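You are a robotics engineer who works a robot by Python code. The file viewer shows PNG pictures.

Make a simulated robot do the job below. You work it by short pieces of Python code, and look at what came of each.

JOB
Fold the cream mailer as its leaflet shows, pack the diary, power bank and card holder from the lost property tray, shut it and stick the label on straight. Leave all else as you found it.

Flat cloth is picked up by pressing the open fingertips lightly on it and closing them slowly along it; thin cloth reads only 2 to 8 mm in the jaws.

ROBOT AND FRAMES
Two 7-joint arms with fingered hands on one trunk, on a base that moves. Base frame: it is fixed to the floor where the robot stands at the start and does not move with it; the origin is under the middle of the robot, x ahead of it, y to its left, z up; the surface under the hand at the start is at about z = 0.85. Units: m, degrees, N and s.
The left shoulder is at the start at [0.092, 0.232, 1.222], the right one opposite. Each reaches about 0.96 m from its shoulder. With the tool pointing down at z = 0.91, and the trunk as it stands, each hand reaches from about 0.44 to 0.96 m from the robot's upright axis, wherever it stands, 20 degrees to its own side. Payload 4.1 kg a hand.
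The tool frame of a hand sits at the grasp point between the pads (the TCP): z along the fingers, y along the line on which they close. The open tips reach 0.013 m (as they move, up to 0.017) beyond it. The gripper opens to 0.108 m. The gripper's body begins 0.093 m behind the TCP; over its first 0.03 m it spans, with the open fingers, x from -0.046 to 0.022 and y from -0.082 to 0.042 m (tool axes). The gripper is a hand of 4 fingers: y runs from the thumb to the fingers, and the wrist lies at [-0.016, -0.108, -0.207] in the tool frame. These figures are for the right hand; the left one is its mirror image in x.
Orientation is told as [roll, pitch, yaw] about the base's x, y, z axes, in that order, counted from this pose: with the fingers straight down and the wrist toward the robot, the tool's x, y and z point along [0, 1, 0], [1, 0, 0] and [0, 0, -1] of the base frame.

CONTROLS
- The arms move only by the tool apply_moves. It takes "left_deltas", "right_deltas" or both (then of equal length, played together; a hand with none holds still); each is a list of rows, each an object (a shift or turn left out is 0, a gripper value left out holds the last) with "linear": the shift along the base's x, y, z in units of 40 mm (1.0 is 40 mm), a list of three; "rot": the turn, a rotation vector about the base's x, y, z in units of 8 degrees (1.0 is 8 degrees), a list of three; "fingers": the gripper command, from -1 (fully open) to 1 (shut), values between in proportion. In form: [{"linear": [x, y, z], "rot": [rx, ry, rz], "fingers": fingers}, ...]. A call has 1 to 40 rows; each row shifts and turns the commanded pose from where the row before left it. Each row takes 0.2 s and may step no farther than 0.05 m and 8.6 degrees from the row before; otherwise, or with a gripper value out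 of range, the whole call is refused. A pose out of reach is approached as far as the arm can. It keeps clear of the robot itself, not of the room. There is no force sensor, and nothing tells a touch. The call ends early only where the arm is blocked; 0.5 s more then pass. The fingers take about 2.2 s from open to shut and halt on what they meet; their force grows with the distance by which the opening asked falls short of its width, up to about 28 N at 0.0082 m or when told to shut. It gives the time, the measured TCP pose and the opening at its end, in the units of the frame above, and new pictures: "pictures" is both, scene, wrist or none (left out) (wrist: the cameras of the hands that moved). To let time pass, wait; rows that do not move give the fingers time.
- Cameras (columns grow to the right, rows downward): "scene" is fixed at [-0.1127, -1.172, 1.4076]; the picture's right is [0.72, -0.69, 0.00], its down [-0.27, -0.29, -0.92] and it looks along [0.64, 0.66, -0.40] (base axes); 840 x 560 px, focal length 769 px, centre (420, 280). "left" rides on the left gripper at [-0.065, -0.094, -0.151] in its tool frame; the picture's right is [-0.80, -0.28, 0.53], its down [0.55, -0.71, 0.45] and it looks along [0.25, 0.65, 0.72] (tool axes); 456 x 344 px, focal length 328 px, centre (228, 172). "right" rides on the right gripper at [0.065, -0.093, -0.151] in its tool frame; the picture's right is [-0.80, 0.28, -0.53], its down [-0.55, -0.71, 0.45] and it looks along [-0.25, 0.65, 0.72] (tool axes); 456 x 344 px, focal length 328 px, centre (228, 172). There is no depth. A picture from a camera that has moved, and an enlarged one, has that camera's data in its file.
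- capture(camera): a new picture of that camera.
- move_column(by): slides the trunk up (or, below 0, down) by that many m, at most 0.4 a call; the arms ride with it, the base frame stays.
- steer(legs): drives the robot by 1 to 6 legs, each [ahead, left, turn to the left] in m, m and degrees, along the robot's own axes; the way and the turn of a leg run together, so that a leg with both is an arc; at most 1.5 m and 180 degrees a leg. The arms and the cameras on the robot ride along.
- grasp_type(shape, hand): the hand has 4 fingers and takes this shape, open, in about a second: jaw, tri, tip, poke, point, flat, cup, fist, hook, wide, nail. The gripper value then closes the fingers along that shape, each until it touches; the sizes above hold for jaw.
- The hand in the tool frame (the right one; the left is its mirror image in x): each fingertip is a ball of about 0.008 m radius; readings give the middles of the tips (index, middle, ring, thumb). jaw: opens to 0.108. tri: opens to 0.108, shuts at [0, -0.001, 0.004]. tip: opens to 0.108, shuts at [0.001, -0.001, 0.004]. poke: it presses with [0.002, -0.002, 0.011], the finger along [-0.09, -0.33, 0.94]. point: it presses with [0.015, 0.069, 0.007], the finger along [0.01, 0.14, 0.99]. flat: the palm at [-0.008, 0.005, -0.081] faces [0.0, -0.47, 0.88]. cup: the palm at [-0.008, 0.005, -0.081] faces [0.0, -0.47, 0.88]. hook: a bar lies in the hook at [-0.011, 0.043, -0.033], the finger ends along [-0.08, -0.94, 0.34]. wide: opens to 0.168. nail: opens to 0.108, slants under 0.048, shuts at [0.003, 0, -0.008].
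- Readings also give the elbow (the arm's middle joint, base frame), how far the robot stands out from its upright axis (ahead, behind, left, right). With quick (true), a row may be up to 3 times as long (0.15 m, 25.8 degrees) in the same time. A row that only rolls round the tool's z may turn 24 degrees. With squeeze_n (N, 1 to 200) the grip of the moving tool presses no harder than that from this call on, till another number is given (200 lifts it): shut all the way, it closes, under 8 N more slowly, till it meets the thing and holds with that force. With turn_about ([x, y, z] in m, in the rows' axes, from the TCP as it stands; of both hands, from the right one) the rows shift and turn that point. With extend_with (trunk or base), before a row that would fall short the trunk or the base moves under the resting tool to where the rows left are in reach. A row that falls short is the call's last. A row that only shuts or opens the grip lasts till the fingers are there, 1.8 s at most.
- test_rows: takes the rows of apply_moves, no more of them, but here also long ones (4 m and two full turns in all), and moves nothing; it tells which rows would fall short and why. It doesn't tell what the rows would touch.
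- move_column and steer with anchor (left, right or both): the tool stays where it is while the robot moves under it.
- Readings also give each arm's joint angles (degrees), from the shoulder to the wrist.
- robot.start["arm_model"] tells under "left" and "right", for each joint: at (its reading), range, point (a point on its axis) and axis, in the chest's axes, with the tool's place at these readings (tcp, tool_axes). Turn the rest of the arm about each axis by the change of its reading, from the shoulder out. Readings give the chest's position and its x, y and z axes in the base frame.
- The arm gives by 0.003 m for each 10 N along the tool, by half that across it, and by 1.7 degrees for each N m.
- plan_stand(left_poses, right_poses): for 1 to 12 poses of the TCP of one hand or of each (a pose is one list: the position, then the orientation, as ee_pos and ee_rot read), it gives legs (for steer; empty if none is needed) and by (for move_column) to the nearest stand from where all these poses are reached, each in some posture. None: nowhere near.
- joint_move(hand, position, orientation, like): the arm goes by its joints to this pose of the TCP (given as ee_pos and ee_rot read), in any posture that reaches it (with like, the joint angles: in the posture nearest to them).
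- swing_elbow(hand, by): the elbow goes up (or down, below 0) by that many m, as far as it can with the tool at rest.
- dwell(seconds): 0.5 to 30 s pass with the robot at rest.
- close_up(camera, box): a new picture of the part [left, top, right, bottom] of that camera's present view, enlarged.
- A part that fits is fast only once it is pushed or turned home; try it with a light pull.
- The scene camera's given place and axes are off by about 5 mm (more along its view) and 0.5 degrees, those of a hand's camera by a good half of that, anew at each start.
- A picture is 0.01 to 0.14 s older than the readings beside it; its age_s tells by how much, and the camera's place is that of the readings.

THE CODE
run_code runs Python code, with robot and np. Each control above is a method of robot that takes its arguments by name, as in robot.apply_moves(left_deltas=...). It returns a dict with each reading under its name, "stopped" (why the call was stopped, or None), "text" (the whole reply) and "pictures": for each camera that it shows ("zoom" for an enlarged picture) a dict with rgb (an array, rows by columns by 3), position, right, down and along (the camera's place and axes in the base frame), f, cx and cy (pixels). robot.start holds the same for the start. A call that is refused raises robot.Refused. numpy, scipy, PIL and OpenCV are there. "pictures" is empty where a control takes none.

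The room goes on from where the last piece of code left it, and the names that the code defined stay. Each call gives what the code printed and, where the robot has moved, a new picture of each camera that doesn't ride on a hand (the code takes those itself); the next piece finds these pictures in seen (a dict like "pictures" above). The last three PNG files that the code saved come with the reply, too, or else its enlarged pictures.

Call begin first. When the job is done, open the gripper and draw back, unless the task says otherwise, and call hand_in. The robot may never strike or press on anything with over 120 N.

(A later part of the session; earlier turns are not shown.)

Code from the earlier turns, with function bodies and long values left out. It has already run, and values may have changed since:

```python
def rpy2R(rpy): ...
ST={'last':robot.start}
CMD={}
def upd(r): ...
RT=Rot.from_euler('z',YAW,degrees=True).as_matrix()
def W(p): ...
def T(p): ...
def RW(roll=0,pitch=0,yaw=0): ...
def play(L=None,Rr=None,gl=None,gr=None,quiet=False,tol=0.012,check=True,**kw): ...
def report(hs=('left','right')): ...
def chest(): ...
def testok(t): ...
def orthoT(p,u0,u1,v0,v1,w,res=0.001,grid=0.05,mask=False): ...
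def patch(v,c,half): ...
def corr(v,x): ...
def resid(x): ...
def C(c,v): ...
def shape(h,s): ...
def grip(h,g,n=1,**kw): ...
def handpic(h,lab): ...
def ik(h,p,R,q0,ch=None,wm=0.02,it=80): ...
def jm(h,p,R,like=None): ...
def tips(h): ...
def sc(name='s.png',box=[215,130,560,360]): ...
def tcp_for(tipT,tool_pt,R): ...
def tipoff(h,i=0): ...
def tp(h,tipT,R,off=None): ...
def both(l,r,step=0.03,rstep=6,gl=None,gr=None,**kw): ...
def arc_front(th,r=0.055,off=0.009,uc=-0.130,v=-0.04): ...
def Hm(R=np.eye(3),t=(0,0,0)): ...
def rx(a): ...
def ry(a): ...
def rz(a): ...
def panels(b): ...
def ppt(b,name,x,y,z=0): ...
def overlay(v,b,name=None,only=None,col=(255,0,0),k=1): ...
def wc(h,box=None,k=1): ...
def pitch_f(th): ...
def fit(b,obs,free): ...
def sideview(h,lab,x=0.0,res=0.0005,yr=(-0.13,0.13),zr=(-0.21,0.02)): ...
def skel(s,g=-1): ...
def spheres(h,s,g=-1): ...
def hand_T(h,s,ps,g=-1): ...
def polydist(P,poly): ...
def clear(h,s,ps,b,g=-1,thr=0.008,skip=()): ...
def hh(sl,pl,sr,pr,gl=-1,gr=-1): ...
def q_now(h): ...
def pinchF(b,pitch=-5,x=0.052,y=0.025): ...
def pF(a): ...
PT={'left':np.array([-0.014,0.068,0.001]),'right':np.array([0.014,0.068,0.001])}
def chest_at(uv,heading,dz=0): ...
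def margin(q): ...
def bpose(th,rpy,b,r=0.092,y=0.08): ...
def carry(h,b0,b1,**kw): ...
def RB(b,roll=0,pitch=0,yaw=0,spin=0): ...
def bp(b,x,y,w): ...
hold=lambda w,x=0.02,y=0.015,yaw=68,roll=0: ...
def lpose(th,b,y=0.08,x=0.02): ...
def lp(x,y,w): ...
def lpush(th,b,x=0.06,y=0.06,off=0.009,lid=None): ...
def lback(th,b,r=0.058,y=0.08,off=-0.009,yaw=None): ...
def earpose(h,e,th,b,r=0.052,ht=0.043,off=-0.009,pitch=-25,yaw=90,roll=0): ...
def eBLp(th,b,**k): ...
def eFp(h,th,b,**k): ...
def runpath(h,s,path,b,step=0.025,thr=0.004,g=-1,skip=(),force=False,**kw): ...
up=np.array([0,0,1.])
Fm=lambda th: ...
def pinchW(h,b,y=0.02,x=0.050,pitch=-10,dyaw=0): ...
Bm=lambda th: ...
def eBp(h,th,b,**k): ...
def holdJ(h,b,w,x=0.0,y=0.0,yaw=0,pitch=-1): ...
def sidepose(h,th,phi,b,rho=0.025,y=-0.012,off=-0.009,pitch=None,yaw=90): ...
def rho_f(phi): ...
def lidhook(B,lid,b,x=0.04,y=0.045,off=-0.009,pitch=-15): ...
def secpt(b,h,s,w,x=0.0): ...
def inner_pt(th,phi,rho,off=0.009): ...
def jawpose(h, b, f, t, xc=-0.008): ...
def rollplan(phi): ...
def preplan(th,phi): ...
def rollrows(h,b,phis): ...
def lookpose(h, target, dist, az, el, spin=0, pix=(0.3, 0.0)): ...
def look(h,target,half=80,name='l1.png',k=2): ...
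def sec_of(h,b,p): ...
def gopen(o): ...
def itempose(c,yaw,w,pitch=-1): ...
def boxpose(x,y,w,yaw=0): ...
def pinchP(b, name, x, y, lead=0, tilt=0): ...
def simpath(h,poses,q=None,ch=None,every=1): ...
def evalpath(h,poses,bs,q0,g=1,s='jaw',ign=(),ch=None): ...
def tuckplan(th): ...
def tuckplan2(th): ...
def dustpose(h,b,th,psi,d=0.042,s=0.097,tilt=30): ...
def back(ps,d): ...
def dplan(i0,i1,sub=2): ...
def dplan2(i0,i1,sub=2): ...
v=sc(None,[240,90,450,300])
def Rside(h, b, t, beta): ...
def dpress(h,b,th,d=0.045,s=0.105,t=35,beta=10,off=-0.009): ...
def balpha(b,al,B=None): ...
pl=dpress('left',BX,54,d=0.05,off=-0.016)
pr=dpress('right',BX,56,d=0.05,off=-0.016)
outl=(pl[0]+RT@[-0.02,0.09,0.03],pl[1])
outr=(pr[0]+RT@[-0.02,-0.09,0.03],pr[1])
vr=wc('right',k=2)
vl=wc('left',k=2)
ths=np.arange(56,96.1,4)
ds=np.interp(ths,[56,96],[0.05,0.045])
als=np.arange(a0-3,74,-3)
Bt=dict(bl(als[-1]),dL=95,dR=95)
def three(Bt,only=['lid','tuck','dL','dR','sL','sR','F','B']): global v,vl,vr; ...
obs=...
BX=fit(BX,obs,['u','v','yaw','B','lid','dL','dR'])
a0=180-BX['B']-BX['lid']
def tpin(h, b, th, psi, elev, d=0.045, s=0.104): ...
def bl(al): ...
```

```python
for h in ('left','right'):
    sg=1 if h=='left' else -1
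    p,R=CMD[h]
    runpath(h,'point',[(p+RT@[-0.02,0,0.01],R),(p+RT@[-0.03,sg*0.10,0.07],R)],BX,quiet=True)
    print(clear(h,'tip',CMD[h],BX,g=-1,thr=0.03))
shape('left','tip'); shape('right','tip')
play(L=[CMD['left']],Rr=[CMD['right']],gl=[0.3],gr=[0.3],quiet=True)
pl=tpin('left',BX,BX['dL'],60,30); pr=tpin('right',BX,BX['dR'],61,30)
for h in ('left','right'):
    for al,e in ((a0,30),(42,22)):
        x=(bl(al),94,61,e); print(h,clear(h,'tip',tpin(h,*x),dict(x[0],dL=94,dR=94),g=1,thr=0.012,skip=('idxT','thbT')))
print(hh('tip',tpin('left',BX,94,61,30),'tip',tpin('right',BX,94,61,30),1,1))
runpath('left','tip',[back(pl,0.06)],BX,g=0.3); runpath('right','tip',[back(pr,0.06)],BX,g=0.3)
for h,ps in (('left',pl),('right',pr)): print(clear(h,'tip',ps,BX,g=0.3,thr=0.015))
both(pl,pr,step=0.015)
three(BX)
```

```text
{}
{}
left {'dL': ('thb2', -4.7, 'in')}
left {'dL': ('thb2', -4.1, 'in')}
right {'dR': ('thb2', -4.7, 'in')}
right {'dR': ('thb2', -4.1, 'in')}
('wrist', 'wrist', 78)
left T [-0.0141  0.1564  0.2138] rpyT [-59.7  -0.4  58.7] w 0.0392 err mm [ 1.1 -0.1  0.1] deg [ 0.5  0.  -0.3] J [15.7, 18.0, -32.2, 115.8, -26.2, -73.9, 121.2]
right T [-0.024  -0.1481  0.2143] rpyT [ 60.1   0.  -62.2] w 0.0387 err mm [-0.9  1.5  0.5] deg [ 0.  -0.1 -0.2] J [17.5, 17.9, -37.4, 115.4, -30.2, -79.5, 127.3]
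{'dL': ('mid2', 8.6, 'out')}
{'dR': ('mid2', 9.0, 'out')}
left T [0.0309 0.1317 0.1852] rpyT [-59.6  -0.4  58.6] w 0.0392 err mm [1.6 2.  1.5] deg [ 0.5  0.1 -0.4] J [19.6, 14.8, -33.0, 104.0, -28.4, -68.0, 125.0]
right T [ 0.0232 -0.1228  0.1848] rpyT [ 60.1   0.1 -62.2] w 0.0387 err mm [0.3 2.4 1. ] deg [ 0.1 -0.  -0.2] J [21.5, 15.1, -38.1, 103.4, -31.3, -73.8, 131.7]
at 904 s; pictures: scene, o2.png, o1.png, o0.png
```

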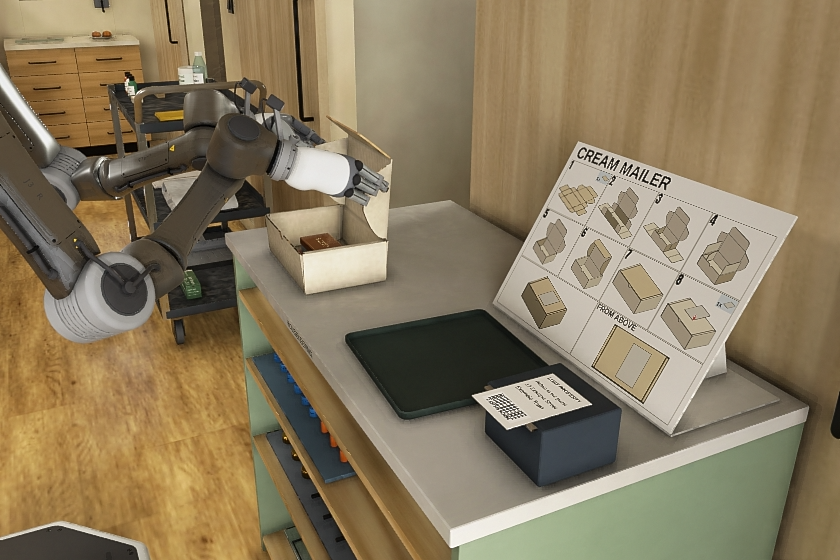

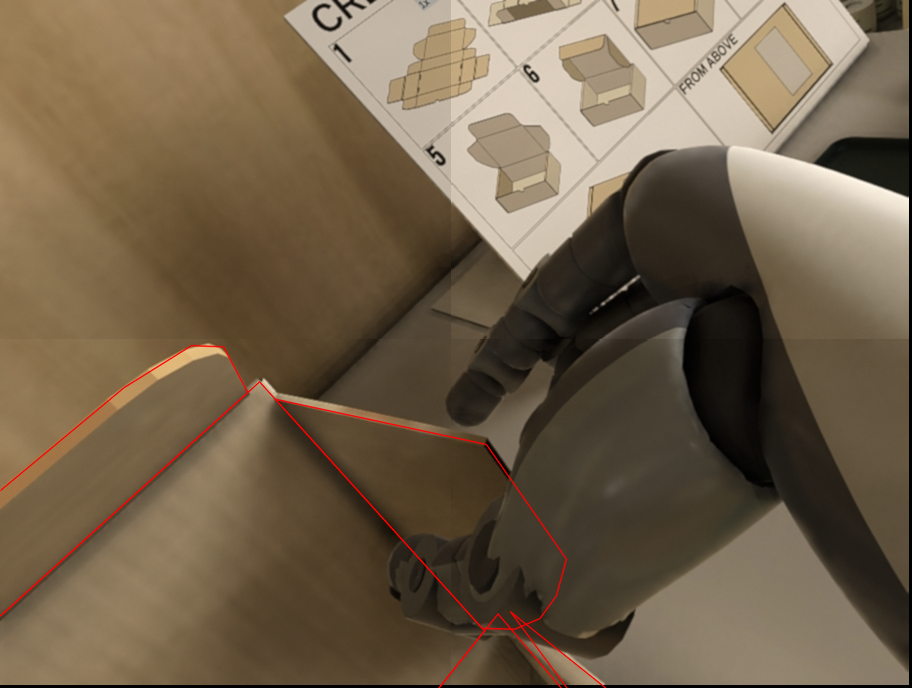

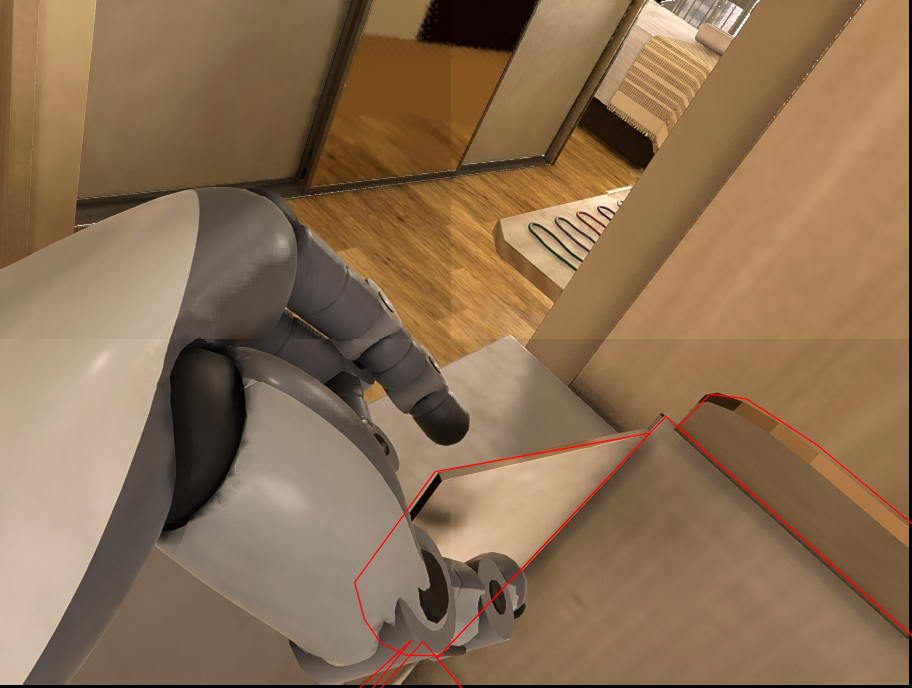

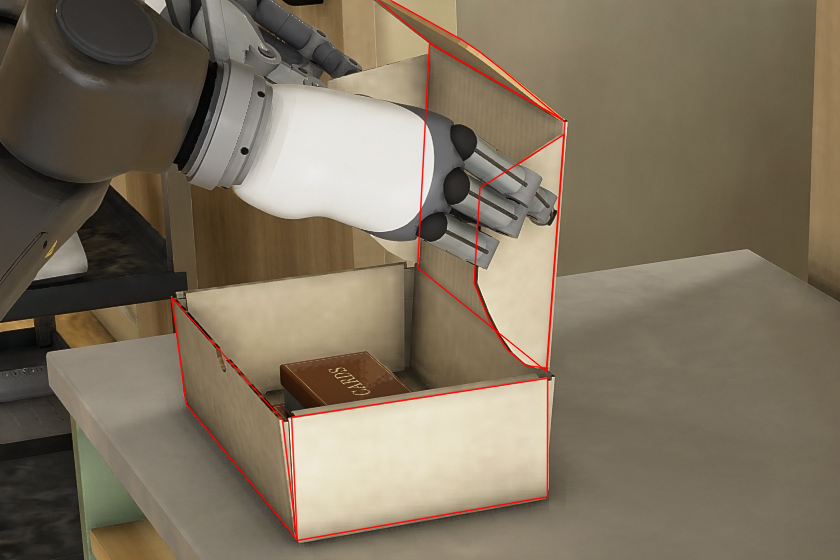

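```python
play(L=[pl],Rr=[pr],gl=[0.7],gr=[0.7],quiet=True,squeeze_n=12)
r=play(L=[pl]*2,Rr=[pr]*2,gl=[1]*2,gr=[1]*2,squeeze_n=12)
fs=np.linspace(0,1,9)[1:]
play(L=[tpin('left',BX,BX['dL']+(94-BX['dL'])*f,60+6*f,30) for f in fs],Rr=[tpin('right',BX,BX['dR']+(94-BX['dR'])*f,61+5*f,30) for f in fs])
def low(h,al): return tpin(h,bl(al),94,66,float(np.interp(al,[42,80],[22,30])))
als=np.arange(a0-3,73,-3)
play(L=[low('left',a) for a in als],Rr=[low('right',a) for a in als])
three(dict(bl(als[-1]),dL=93,dR=93)); print(als[-1])
```

```text
left T [0.0305 0.131  0.1853] rpyT [-59.6  -0.4  58.8] w 0.001 err mm [1.2 1.3 1.6] deg [ 0.5  0.1 -0.2] J [19.6, 14.7, -33.0, 104.0, -28.5, -68.1, 124.9]
right T [ 0.022  -0.1235  0.1849] rpyT [ 60.1   0.1 -62.2] w 0.0024 err mm [-0.9  1.7  1.1] deg [ 0.1 -0.  -0.2] J [21.5, 15.1, -38.0, 103.5, -31.2, -73.9, 131.7]
left T [0.0246 0.1073 0.1852] rpyT [-60.2  -0.3  65.1] w 0.0011 err mm [1.3 2.5 1.1] deg [ 0.2 -0.3  0.1] J [21.8, 11.6, -37.4, 101.1, -35.0, -75.6, 132.3]
right T [ 0.0191 -0.106   0.1849] rpyT [ 59.6   0.  -67.6] w 0.0019 err mm [-0.4 -2.3  0.8] deg [-0.2  0.4 -0.6] J [24.1, 12.6, -41.8, 100.5, -35.1, -81.1, 137.0]
left T [-0.0156  0.1072  0.1672] rpyT [-61.4  -0.4  64.9] w 0.0 err mm [0.  1.7 3.1] deg [ 0.3 -0.3 -0.1] J [15.9, 12.4, -39.7, 104.8, -39.6, -74.4, 134.7]
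right T [-0.0194 -0.1048  0.1673] rpyT [ 61.3  -0.3 -67.3] w 0.0019 err mm [ 0.1 -1.7  3.2] deg [-0.3 -0.1 -0.3] J [18.7, 13.3, -44.6, 104.0, -40.0, -80.2, 139.7]
73.79979443090093
at 912 s; pictures: scene, o2.png, o1.png, o0.png
```

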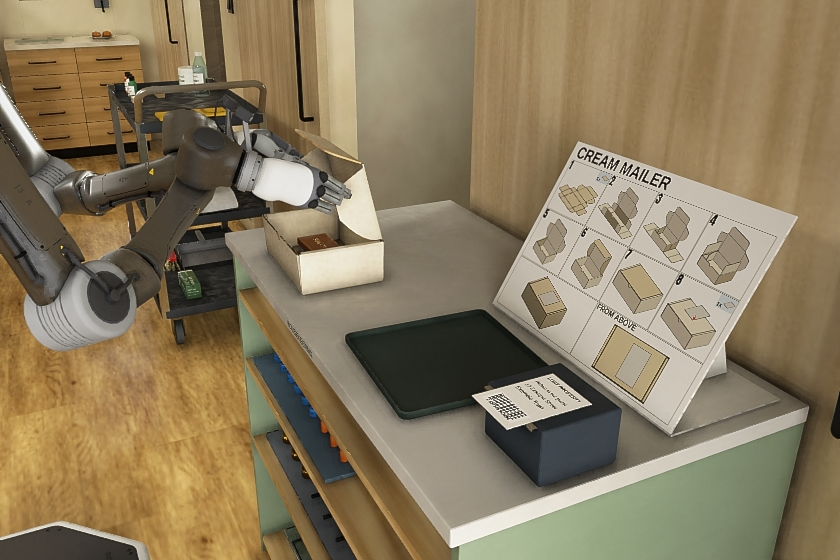

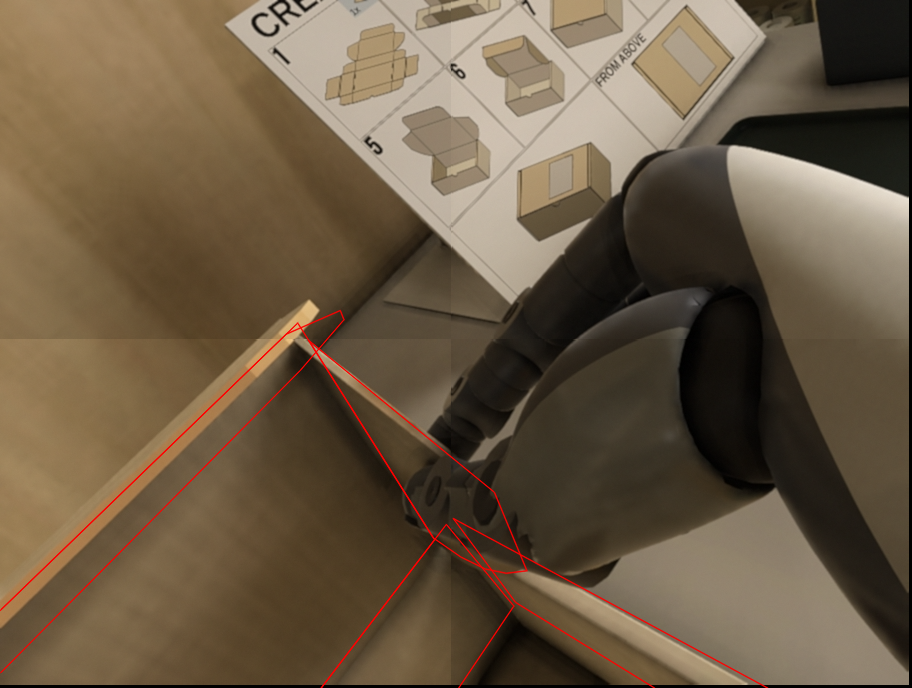

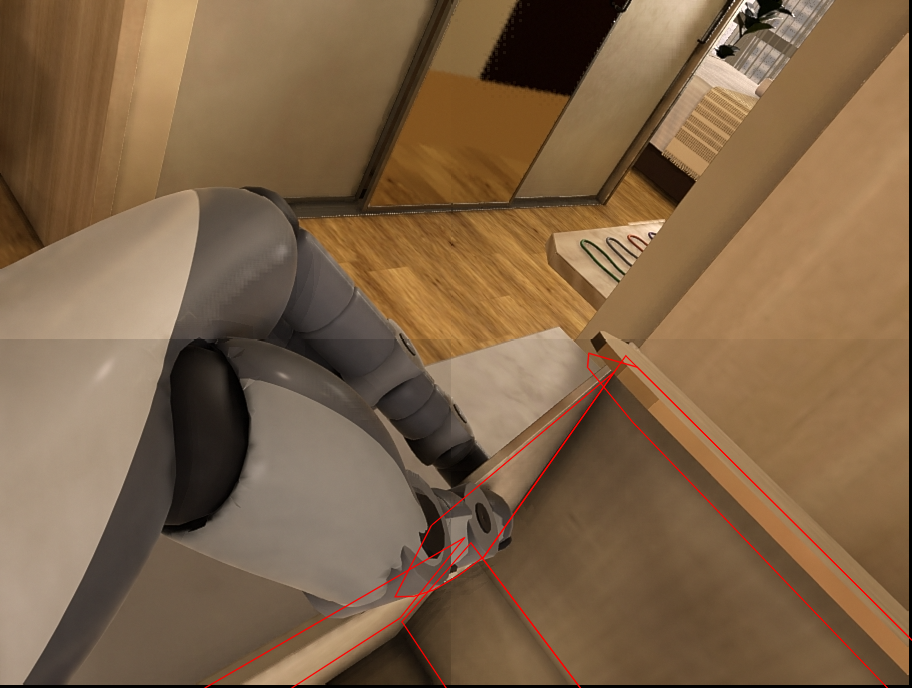

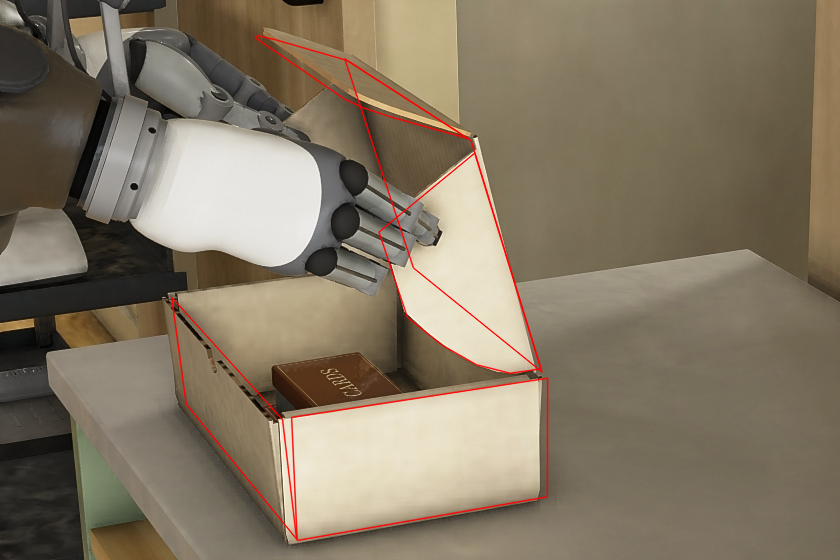

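```python
als=np.arange(71,53,-3)
play(L=[low('left',a) for a in als],Rr=[low('right',a) for a in als])
three(dict(bl(als[-1]),dL=93,dR=93)); print(als[-1])
```

```text
left T [-0.0384  0.1082  0.1414] rpyT [-65.4  -0.7  65.1] w 0.0 err mm [0.5 2.2 3.7] deg [ 0.5 -0.6  0.1] J [11.0, 13.5, -41.8, 103.4, -46.6, -68.9, 143.0]
right T [-0.0464 -0.1036  0.1409] rpyT [ 65.1  -0.1 -67.4] w 0.002 err mm [-3.7 -1.   3.2] deg [-0.1 -0.1 -0.4] J [14.0, 14.6, -47.1, 102.8, -46.4, -75.8, 147.7]
56
at 914 s; pictures: scene, o2.png, o1.png, o0.png
```

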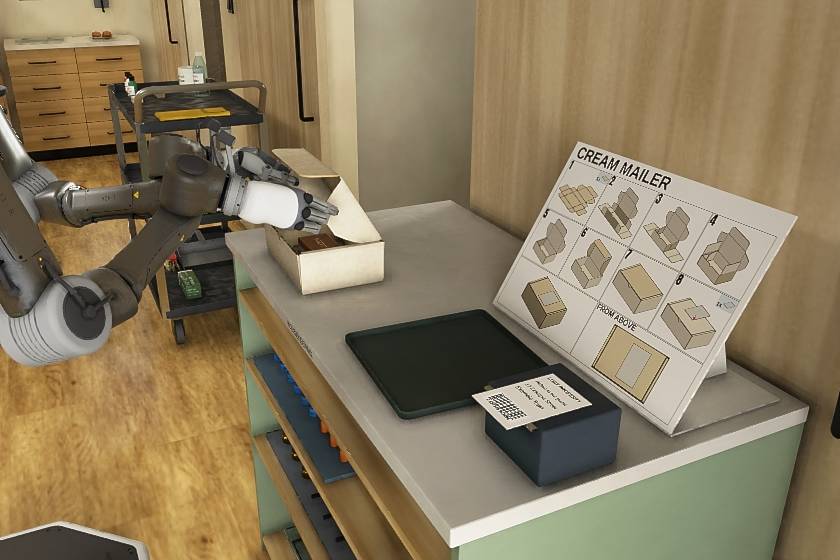

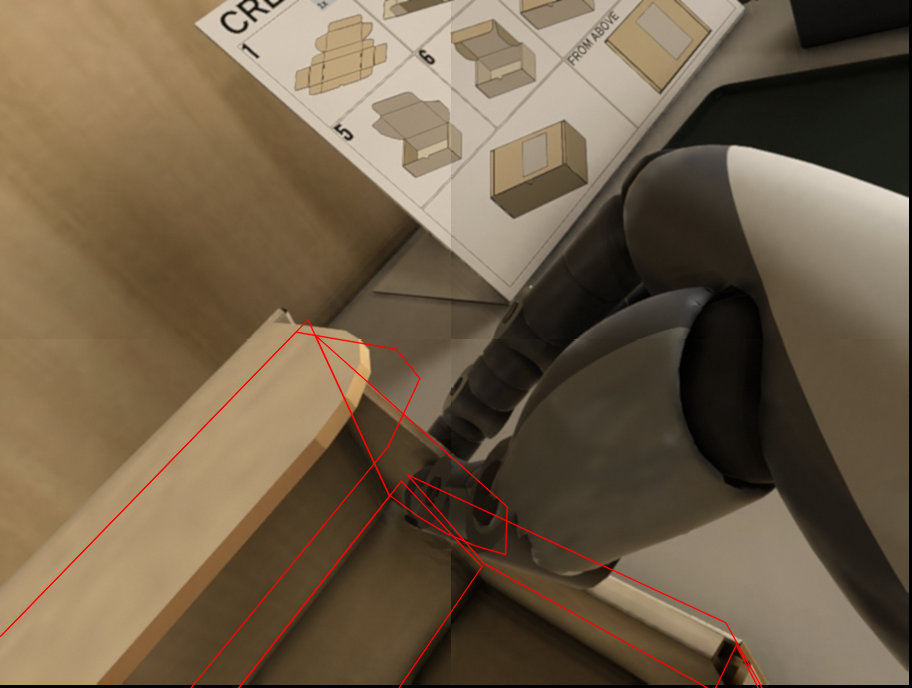

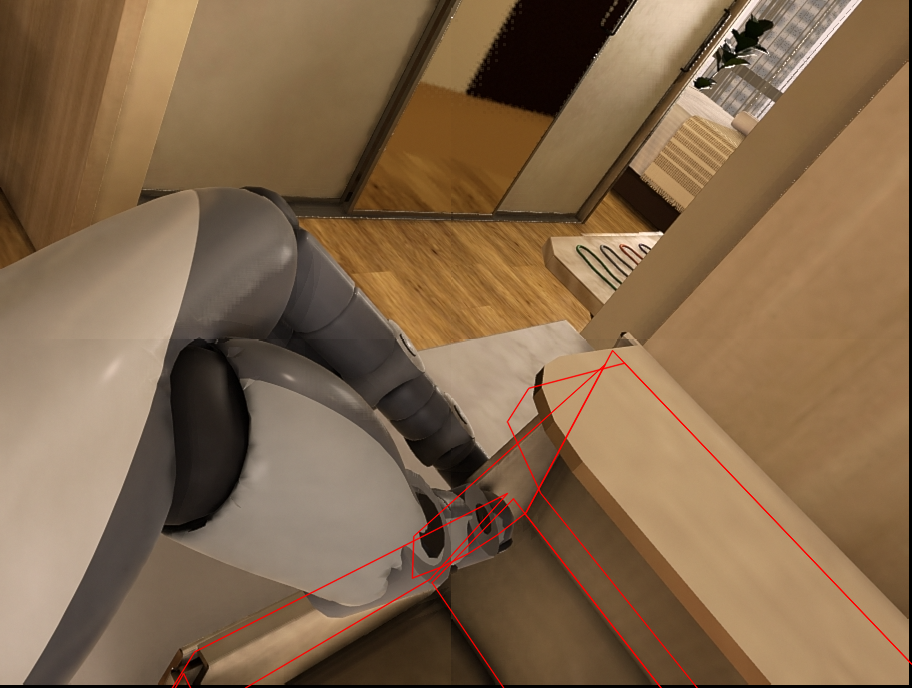

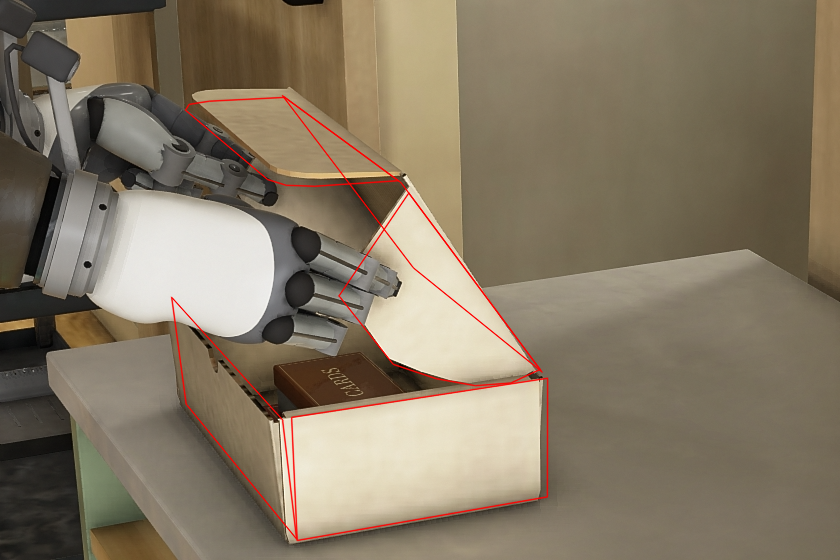

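```python
z=sc('s.png',[320,215,395,265])
look('left',bp(BX,0.04,0.11,0.075),70,'l.png'); look('right',bp(BX,0.04,-0.11,0.075),70,'r.png')
print(tips('left'),tips('right'))
```

```text
[[-0.0317  0.1121  0.1413]
 [-0.0952  0.1312  0.1586]
 [-0.1093  0.1361  0.1465]
 [-0.0398  0.0979  0.1408]] [[-0.0388 -0.1093  0.1422]
 [-0.1041 -0.125   0.1594]
 [-0.1174 -0.1286  0.1461]
 [-0.0465 -0.0951  0.1407]]
at 914 s; pictures: s.png, l.png, r.png
```

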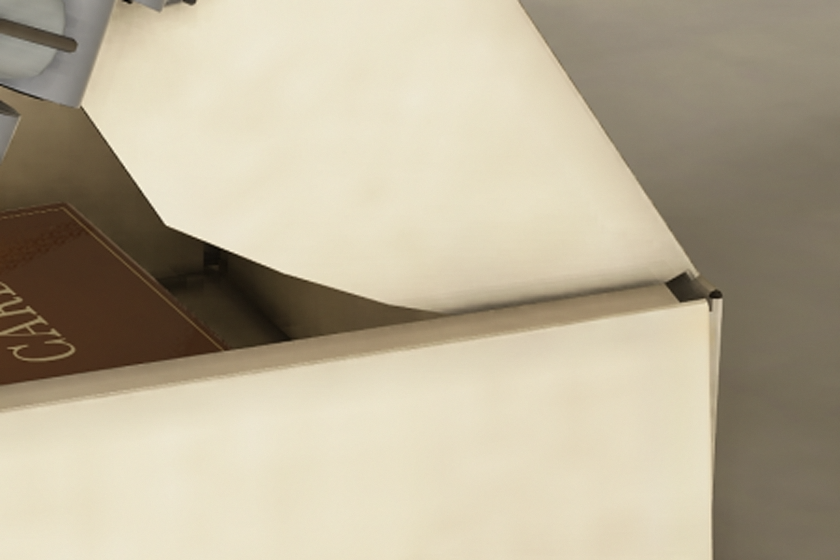

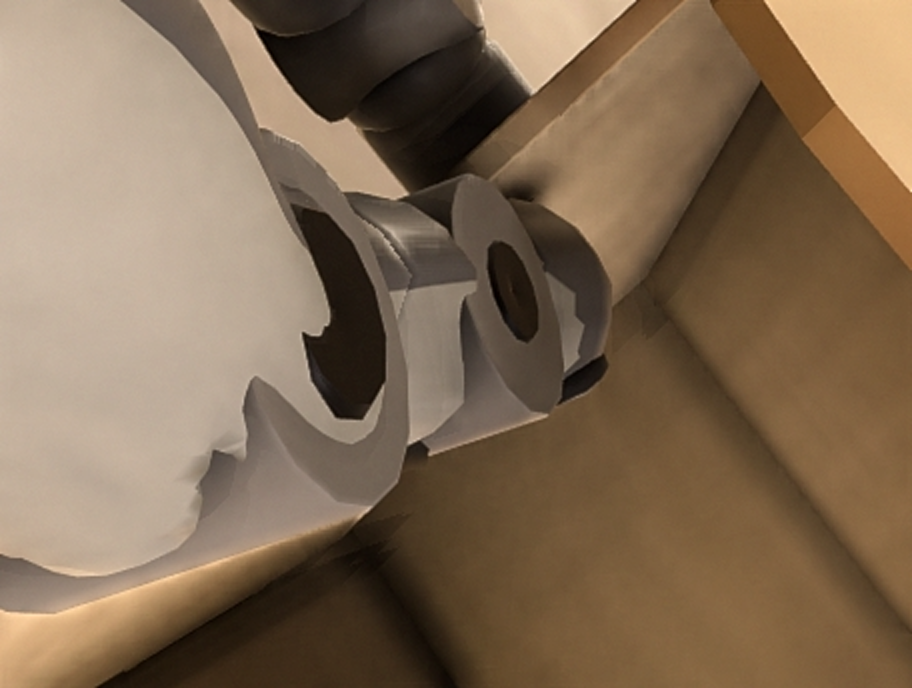

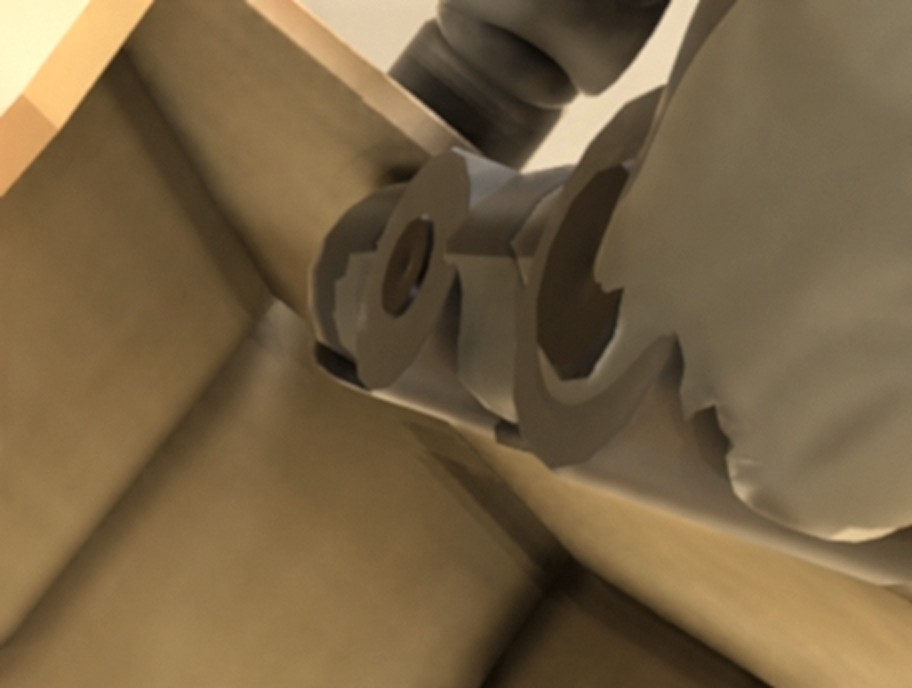

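```python
def low2(h,al):
    p,R=low(h,al); return (p+RT@[-0.003*min(1,(56-al)/6),0,0],R)
als=np.arange(53,39,-2.5)
play(L=[low2('left',a) for a in als],Rr=[low2('right',a) for a in als])
r=upd(robot.dwell(seconds=1)); report()
Bt=dict(bl(43),dL=93,dR=93,u=-0.025); three(Bt); print(als[-1])
```

```text
left T [-0.0546  0.1068  0.114 ] rpyT [-68.3  -0.5  65.2] w 0.0 err mm [0.2 0.6 4.2] deg [ 0.3 -0.5  0.2] J [7.2, 13.8, -42.7, 100.2, -53.2, -63.8, 151.0]
right T [-0.0614 -0.1016  0.1124] rpyT [ 68.1  -0.2 -67.7] w 0.0019 err mm [-2.7  0.8  2.6] deg [-0.1 -0.2 -0.7] J [10.8, 15.4, -49.1, 99.6, -52.3, -72.0, 155.9]
left T [-0.0548  0.1068  0.1136] rpyT [-68.3  -0.4  65.2] w 0.0 err mm [0.  0.6 3.8] deg [ 0.2 -0.4  0.2] J [7.1, 13.8, -42.7, 100.2, -53.2, -63.7, 151.0]
right T [-0.0604 -0.1021  0.1126] rpyT [ 68.   -0.1 -67.7] w 0.0017 err mm [-1.7  0.3  2.8] deg [-0.1 -0.  -0.7] J [10.8, 15.5, -49.1, 99.6, -52.2, -72.1, 155.8]
40.5
at 917 s; pictures: scene, o2.png, o1.png, o0.png
```

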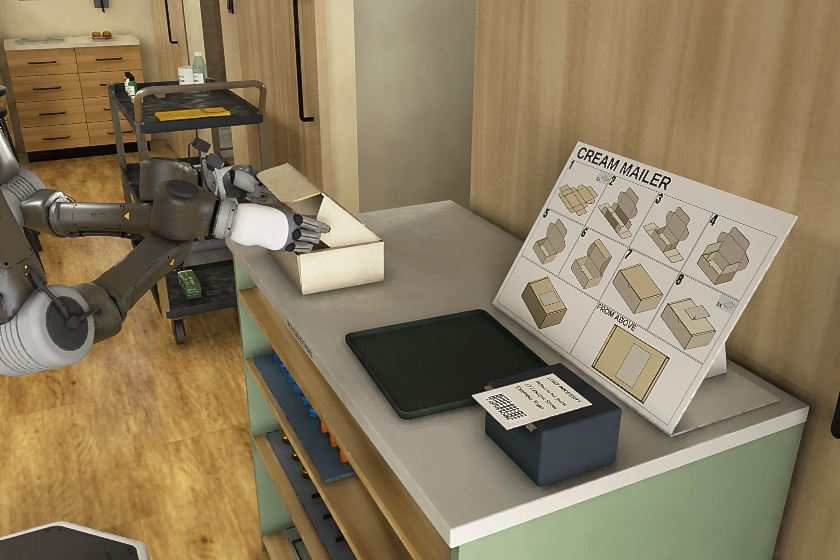

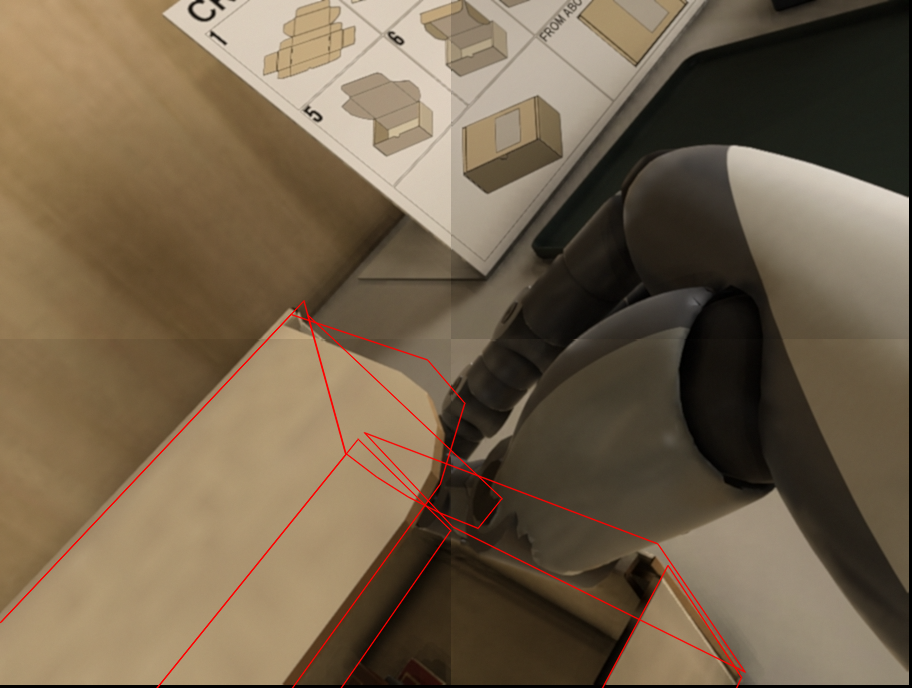

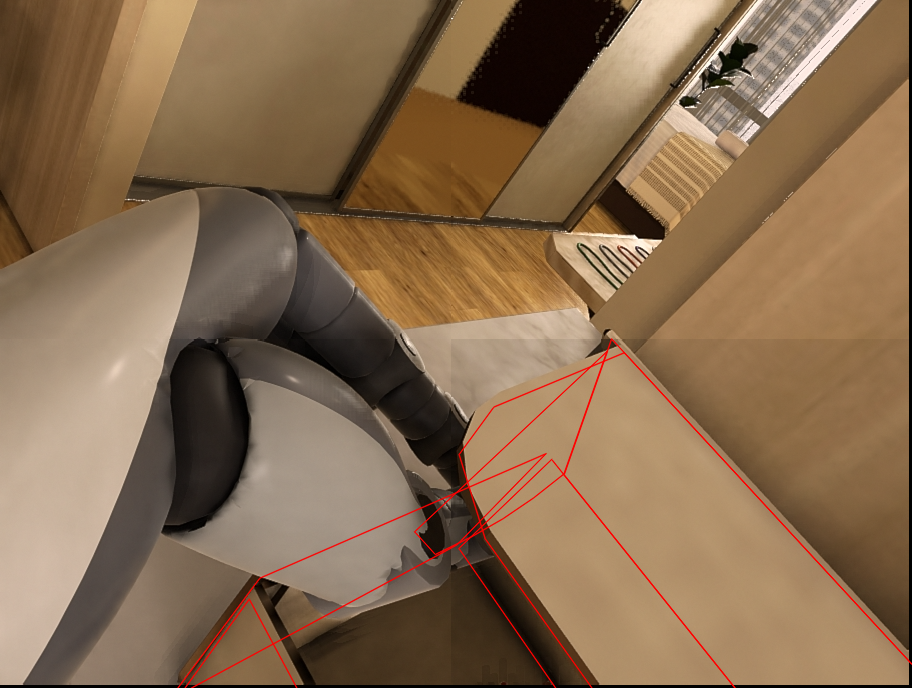

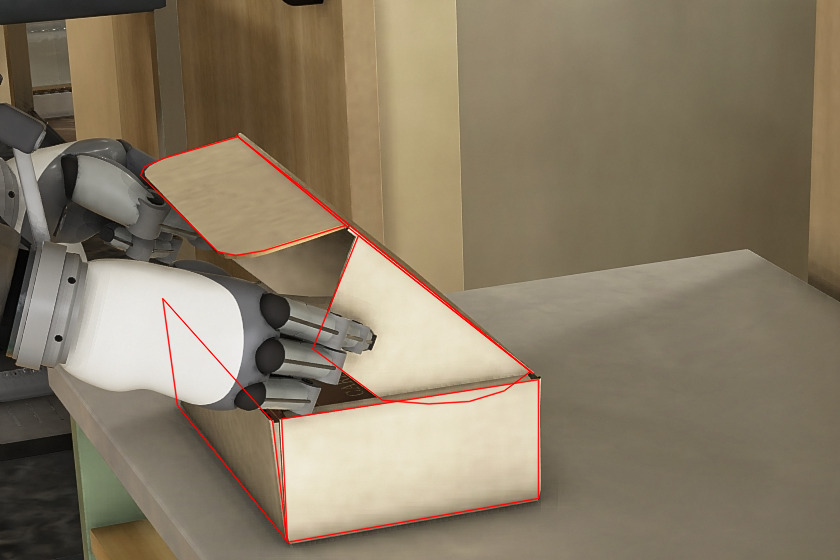

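```python
r=upd(robot.dwell(seconds=6))
BX=dict(Bt,dL=88,dR=88)
grip('right',0.5,2)
ps=back(CMD['right'],0.045); ps2=(ps[0]+RT@[-0.02,-0.08,0.05],ps[1])
for x in (CMD['right'],back(CMD['right'],0.02),ps,ps2): print(clear('right','tip',x,BX,g=0.5,thr=0.008))
runpath('right','tip',[ps,ps2],BX,g=0.5,thr=0.0,step=0.012)
report()
v=sc(None,[240,120,450,300]); overlay(v,BX,'o0.png',only=['lid','tuck','sR','dR','F'])
```

```text
{'dR': ('idxT', 5.4, 'out')}
{}
{}
{}
right T [-0.1172 -0.199   0.1785] rpyT [ 67.8   0.3 -67.3] w 0.0268 err mm [-0.2 -0.3  1.9] deg [ 0.2  0.3 -0.3] J [2.6, 27.9, -44.0, 122.4, -45.3, -74.9, 147.0]
left T [-0.0538  0.1073  0.1106] rpyT [-68.   -0.4  65.1] w 0.0 err mm [1.  1.  0.8] deg [ 0.4 -0.2  0.1] J [7.2, 13.9, -42.7, 100.0, -53.0, -63.6, 150.9]
right T [-0.1172 -0.199   0.1785] rpyT [ 67.8   0.3 -67.3] w 0.0268 err mm [-0.2 -0.3  1.9] deg [ 0.2  0.3 -0.3] J [2.6, 27.9, -44.0, 122.4, -45.3, -74.9, 147.0]
at 928 s; pictures: scene, o0.png
```

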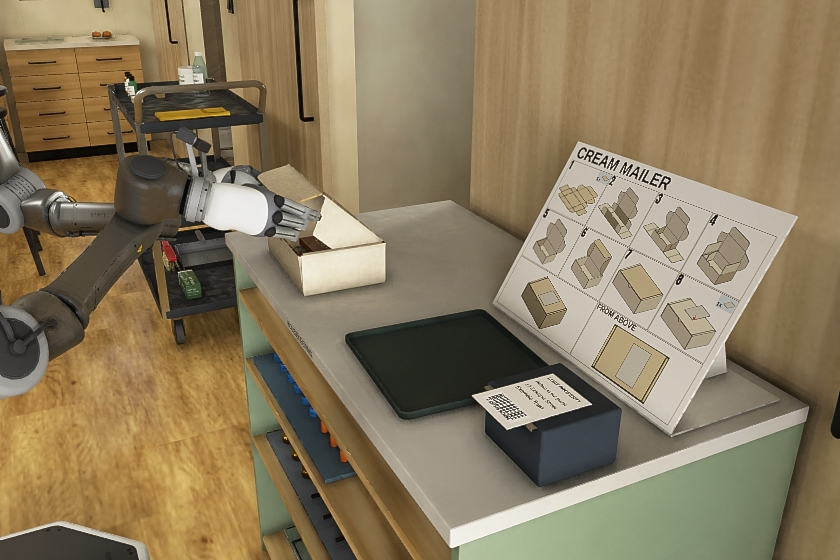

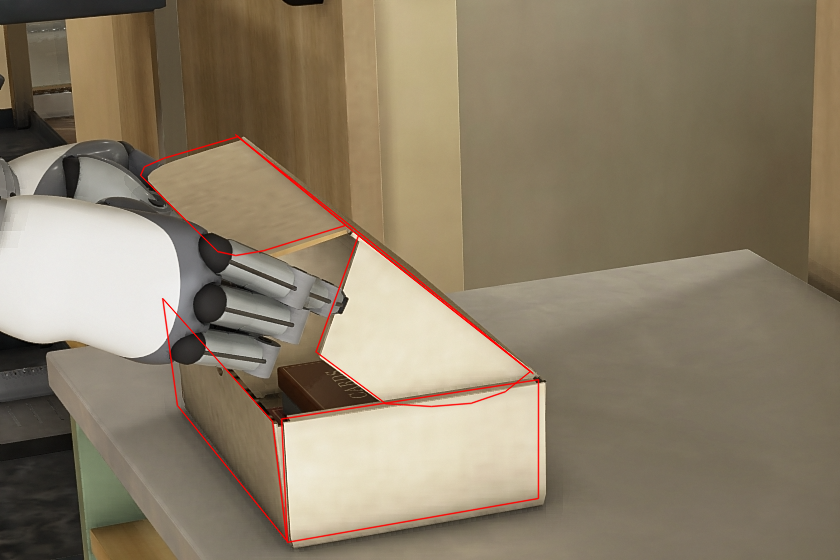

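```python
BX=dict(BX,u=-0.0235,v=-0.002,yaw=-0.3); BX=balpha(BX,42.3,88.5)
from scipy.optimize import brentq
def tuckjaw(b,dist=0.072,xt=0.04,y=-0.008,toff=0.0085,foff=0.0085):
    # thumb on the tuck's outer face, fingertips on the lid's outer face, `dist` apart
    t=ppt(b,'tuck',xt,y,-toff)
    fx=brentq(lambda s:np.linalg.norm(ppt(b,'lid',s,y,-foff)-t)-dist,0.0,0.15)
    f=ppt(b,'lid',fx,y,-foff); d=rz(-b['yaw'])@(f-t); pitch=-np.degrees(np.arctan2(d[2],d[0]))
    return tp('right',(f+t)/2,RB(b,0,pitch,0),[-0.003,0,0.0035]),fx,pitch
GJ=float(1-2*(0.072-0.0162)/0.1077); print(GJ)
p,R=CMD['right']
runpath('right','tip',[(W([-0.10,-0.20,0.30]),RW(15,0,-15))],BX,g=0.5,quiet=True)
shape('right','jaw'); grip('right',GJ,1,squeeze_n=20)
g0,fx,pt_=tuckjaw(BX,toff=0.016,foff=0.014); print(fx,pt_,T(g0[0]),hh('tip',CMD['left'],'jaw',g0,1,GJ))
runpath('right','jaw',[(g0[0]+up*0.07,g0[1]),g0],BX,g=GJ,thr=0.002)
print(tips('right'))
grip('left',0.5,2)
v=sc(None,[240,120,450,300]); overlay(v,BX,'o0.png',only=['lid','tuck','sR','dR','F'])
```

```text
-0.0362116991643453
0.12017482721302082 11.778199514464196 [-0.0604 -0.0068  0.178 ] ('thb2', 'idxT', 100)
right T [-0.0599 -0.0078  0.179 ] rpyT [-0.1 12.  -0.3] w 0.0554 err mm [ 0.4 -1.   1. ] deg [-0.1  0.2  0. ] J [59.7, 27.7, -62.3, 107.3, 41.7, -96.4, 80.4]
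[[-0.0259  0.0004  0.1674]
 [-0.0246 -0.0182  0.1677]
 [-0.0251 -0.0352  0.1712]
 [-0.0959 -0.0101  0.1836]]
at 940 s; pictures: scene, o0.png
```

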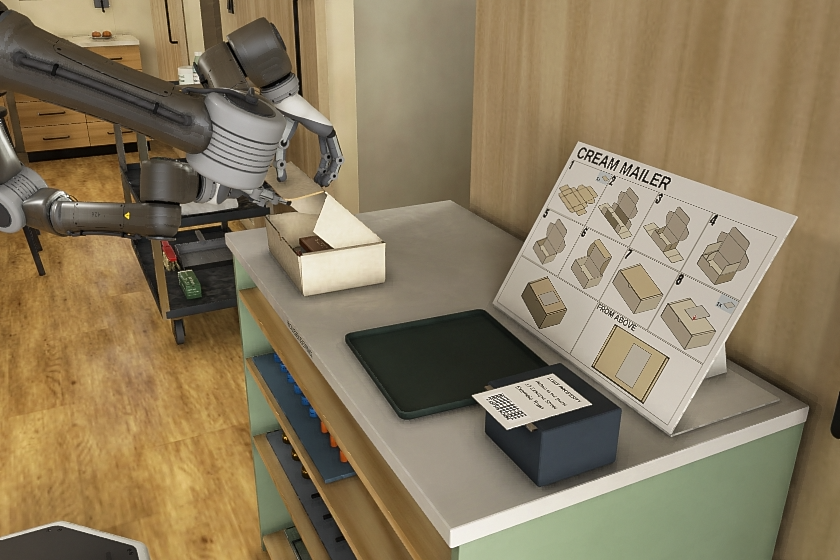

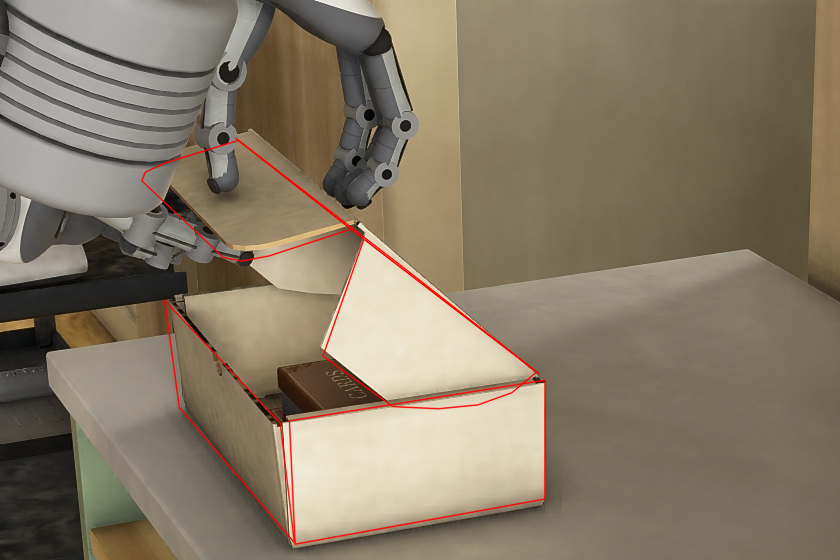

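```python
BX=balpha(BX,44.3,88.5)
ps=back(CMD['left'],0.045); ps2=(ps[0]+RT@[-0.02,0.09,0.05],ps[1])
runpath('left','tip',[ps,ps2],BX,g=0.5,thr=0.0,step=0.012)
runpath('left','tip',[(W([-0.08,0.30,0.26]),RW(-20,-5,0)),(W([0.0,0.28,0.22]),RW(0,-10,-70))],BX,g=0.5)
shape('left','point')
def backstop(b,off=0.009,x=0.058,y=-0.005,yaw=-80,pitch=-15,lean=8):
    R=RT@rz(b['yaw'])@ry(lean)@rpy2R([0,pitch,yaw])
    return tp('left',ppt(b,'B',x,y,-off),R,PT['left'])
bs_=backstop(BX,0.014)
print(clear('left','point',bs_,BX,thr=0.02),hh('point',bs_,'jaw',CMD['right'],-1,GJ))
for al,th in ((40,101),(22,101),(15,95)):
    b_=dict(balpha(BX,al),tuck=th); x,fx,pt_=tuckjaw(b_); print(al,th,round(fx,3),round(pt_),hh('point',bs_,'jaw',x,-1,GJ),clear('right','jaw',x,b_,g=GJ,thr=0.006,skip=('idxT','midT','thbT')))
simpath('left',[bs_])
vl=wc('left',k=2); overlay(vl,BX,'o1.png',only=['lid','tuck','dL','sL','B'])
```

```text
left T [-0.1109  0.2147  0.1786] rpyT [-68.   -0.3  64.8] w 0.0283 err mm [1.7 0.9 2. ] deg [ 0.3 -0.1 -0.2] J [-1.5, 27.6, -36.7, 123.1, -42.6, -66.2, 142.3]
left T [0.0013 0.2814 0.2223] rpyT [  0.2 -10.2 -70.5] w 0.0283 err mm [1.3 1.4 2.3] deg [-0.1 -0.3 -0.5] J [56.1, 67.8, -53.7, 92.7, 115.8, -52.7, -47.1]
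{'B': ('thb2', -1.4, 'out'), 'eBL': ('thb1', 17.9, 'in'), 'lid': ('thb2', -1.4, 'out'), 'dL': ('thb1', 9.3, 'in'), 'sL': ('thb1', 18.5, 'in'), 'aL': ('thb1', 15.5, 'out'), 'iL': ('thb1', 15.5, 'out')} ('idx0', 'idx2', 92)
40 101 0.094 -3 ('idx0', 'idxT', 74) {'lid': ('rngT', 2.3, 'out'), 'tuck': ('thb2', 3.6, 'out')}
22 101 0.094 -21 ('idx0', 'idxT', 85) {'lid': ('rngT', 2.3, 'out'), 'tuck': ('thb2', 3.6, 'out')}
15 95 0.098 -28 ('idx1', 'idxT', 92) {'F': ('thb2', -1.3, 'out'), 'lid': ('rngT', 2.3, 'out'), 'tuck': ('thb2', 4.1, 'out')}
0 [ 59  17 -36  36  97 -68 -70] 0.0 0.0 elbow [-0.24  0.27  0.32] wrist [0.08 0.22 0.22]
at 950 s; pictures: scene, o1.png
```

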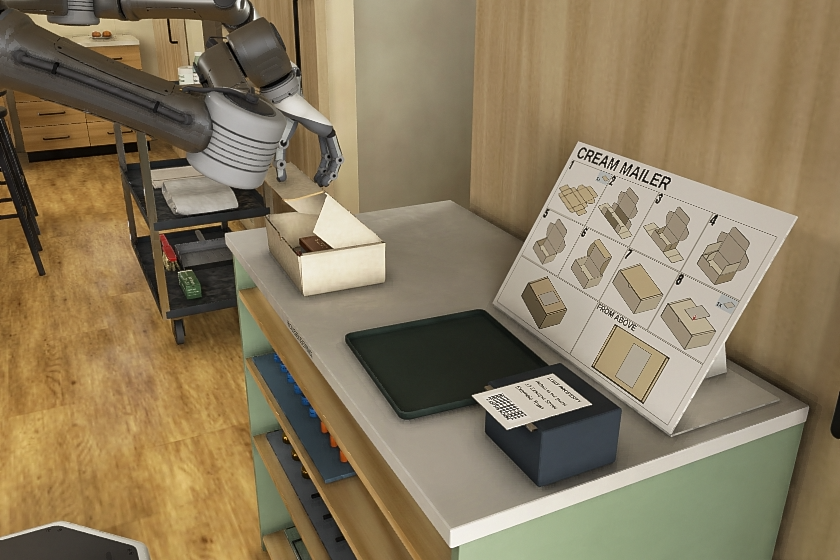

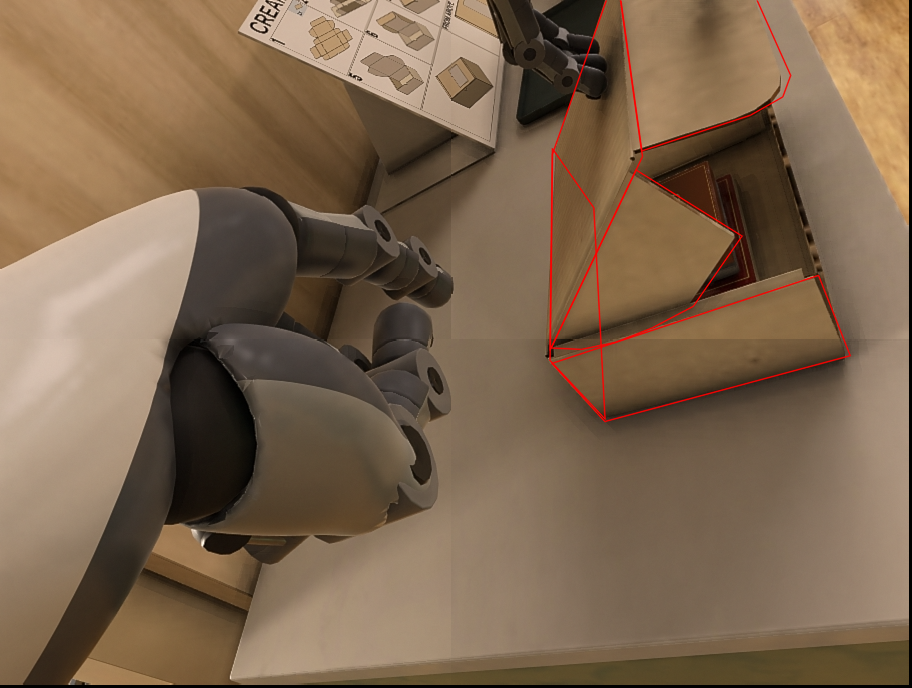

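```python
BX=balpha(BX,45.3,88.0)
for yaw,pitch,lean in ((-80,0,4),(-85,0,5),(-75,3,5),(-85,-4,6)):
    x=backstop(BX,0.009,x=0.061,yaw=yaw,pitch=pitch,lean=lean); print(yaw,pitch,lean,clear('left','point',x,BX,thr=0.012,skip=('idxT',)),clear('left','point',x,BX,thr=0.012,skip=('idxT','idx2'))); simpath('left',[x])
bs_=backstop(BX,0.016,x=0.061,yaw=-82,pitch=0,lean=6)
runpath('left','point',[(bs_[0]+RT@[0.015,0.03,0.08],bs_[1]),bs_],BX,thr=0.003)
print(tips('left')[0], ppt(BX,'B',0.061,-0.005))
vl=wc('left',k=2); overlay(vl,BX,'o1.png',only=['lid','tuck','dL','sL','B'])
v=sc(None,[240,120,450,300]); overlay(v,BX,'o0.png',only=['lid','tuck','sR','dR','F'])
```

```text
-80 0 4 {'B': ('idx2', -0.3, 'out'), 'lid': ('idx2', -0.3, 'out')} {'B': ('idx1', 6.9, 'out'), 'lid': ('thb2', 6.0, 'out')}
0 [ 63  23 -55  52  93 -63 -52] 0.0 0.0 elbow [-0.24  0.29  0.35] wrist [0.08 0.17 0.27]
-85 0 5 {'B': ('idx2', 0.0, 'out'), 'lid': ('idx2', 0.1, 'out')} {'B': ('idx1', 7.4, 'out'), 'lid': ('idx1', 7.3, 'out')}
0 [ 66  17 -50  38  95 -70 -64] 0.0 0.0 elbow [-0.23  0.25  0.36] wrist [0.1  0.17 0.27]
-75 3 5 {'B': ('idx2', -0.0, 'out'), 'lid': ('idx2', -0.0, 'out')} {'B': ('idx1', 7.3, 'out'), 'lid': ('thb2', 5.7, 'out')}
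0 [ 63  25 -59  57  91 -61 -41] 0.0 0.0 elbow [-0.23  0.3   0.35] wrist [0.07 0.16 0.28]
-85 -4 6 {'B': ('idx2', 0.1, 'out'), 'lid': ('idx2', 0.2, 'out')} {'B': ('thb2', 6.9, 'out'), 'lid': ('thb2', 6.7, 'out')}
0 [ 65  15 -45  33  95 -71 -69] 0.0 0.0 elbow [-0.23  0.24  0.35] wrist [0.1  0.18 0.26]
left T [0.0764 0.0616 0.0659] rpyT [ -6.2   0.9 -82.8] w 0.0 err mm [ 1.8 -0.1  2.5] deg [ 0.   0.3 -0.5] J [69.4, 21.0, -64.3, 41.0, 107.9, -64.0, -60.3]
[ 0.0702 -0.008   0.0663] [ 0.0538 -0.0074  0.0635]
at 954 s; pictures: scene, o1.png, o0.png
```

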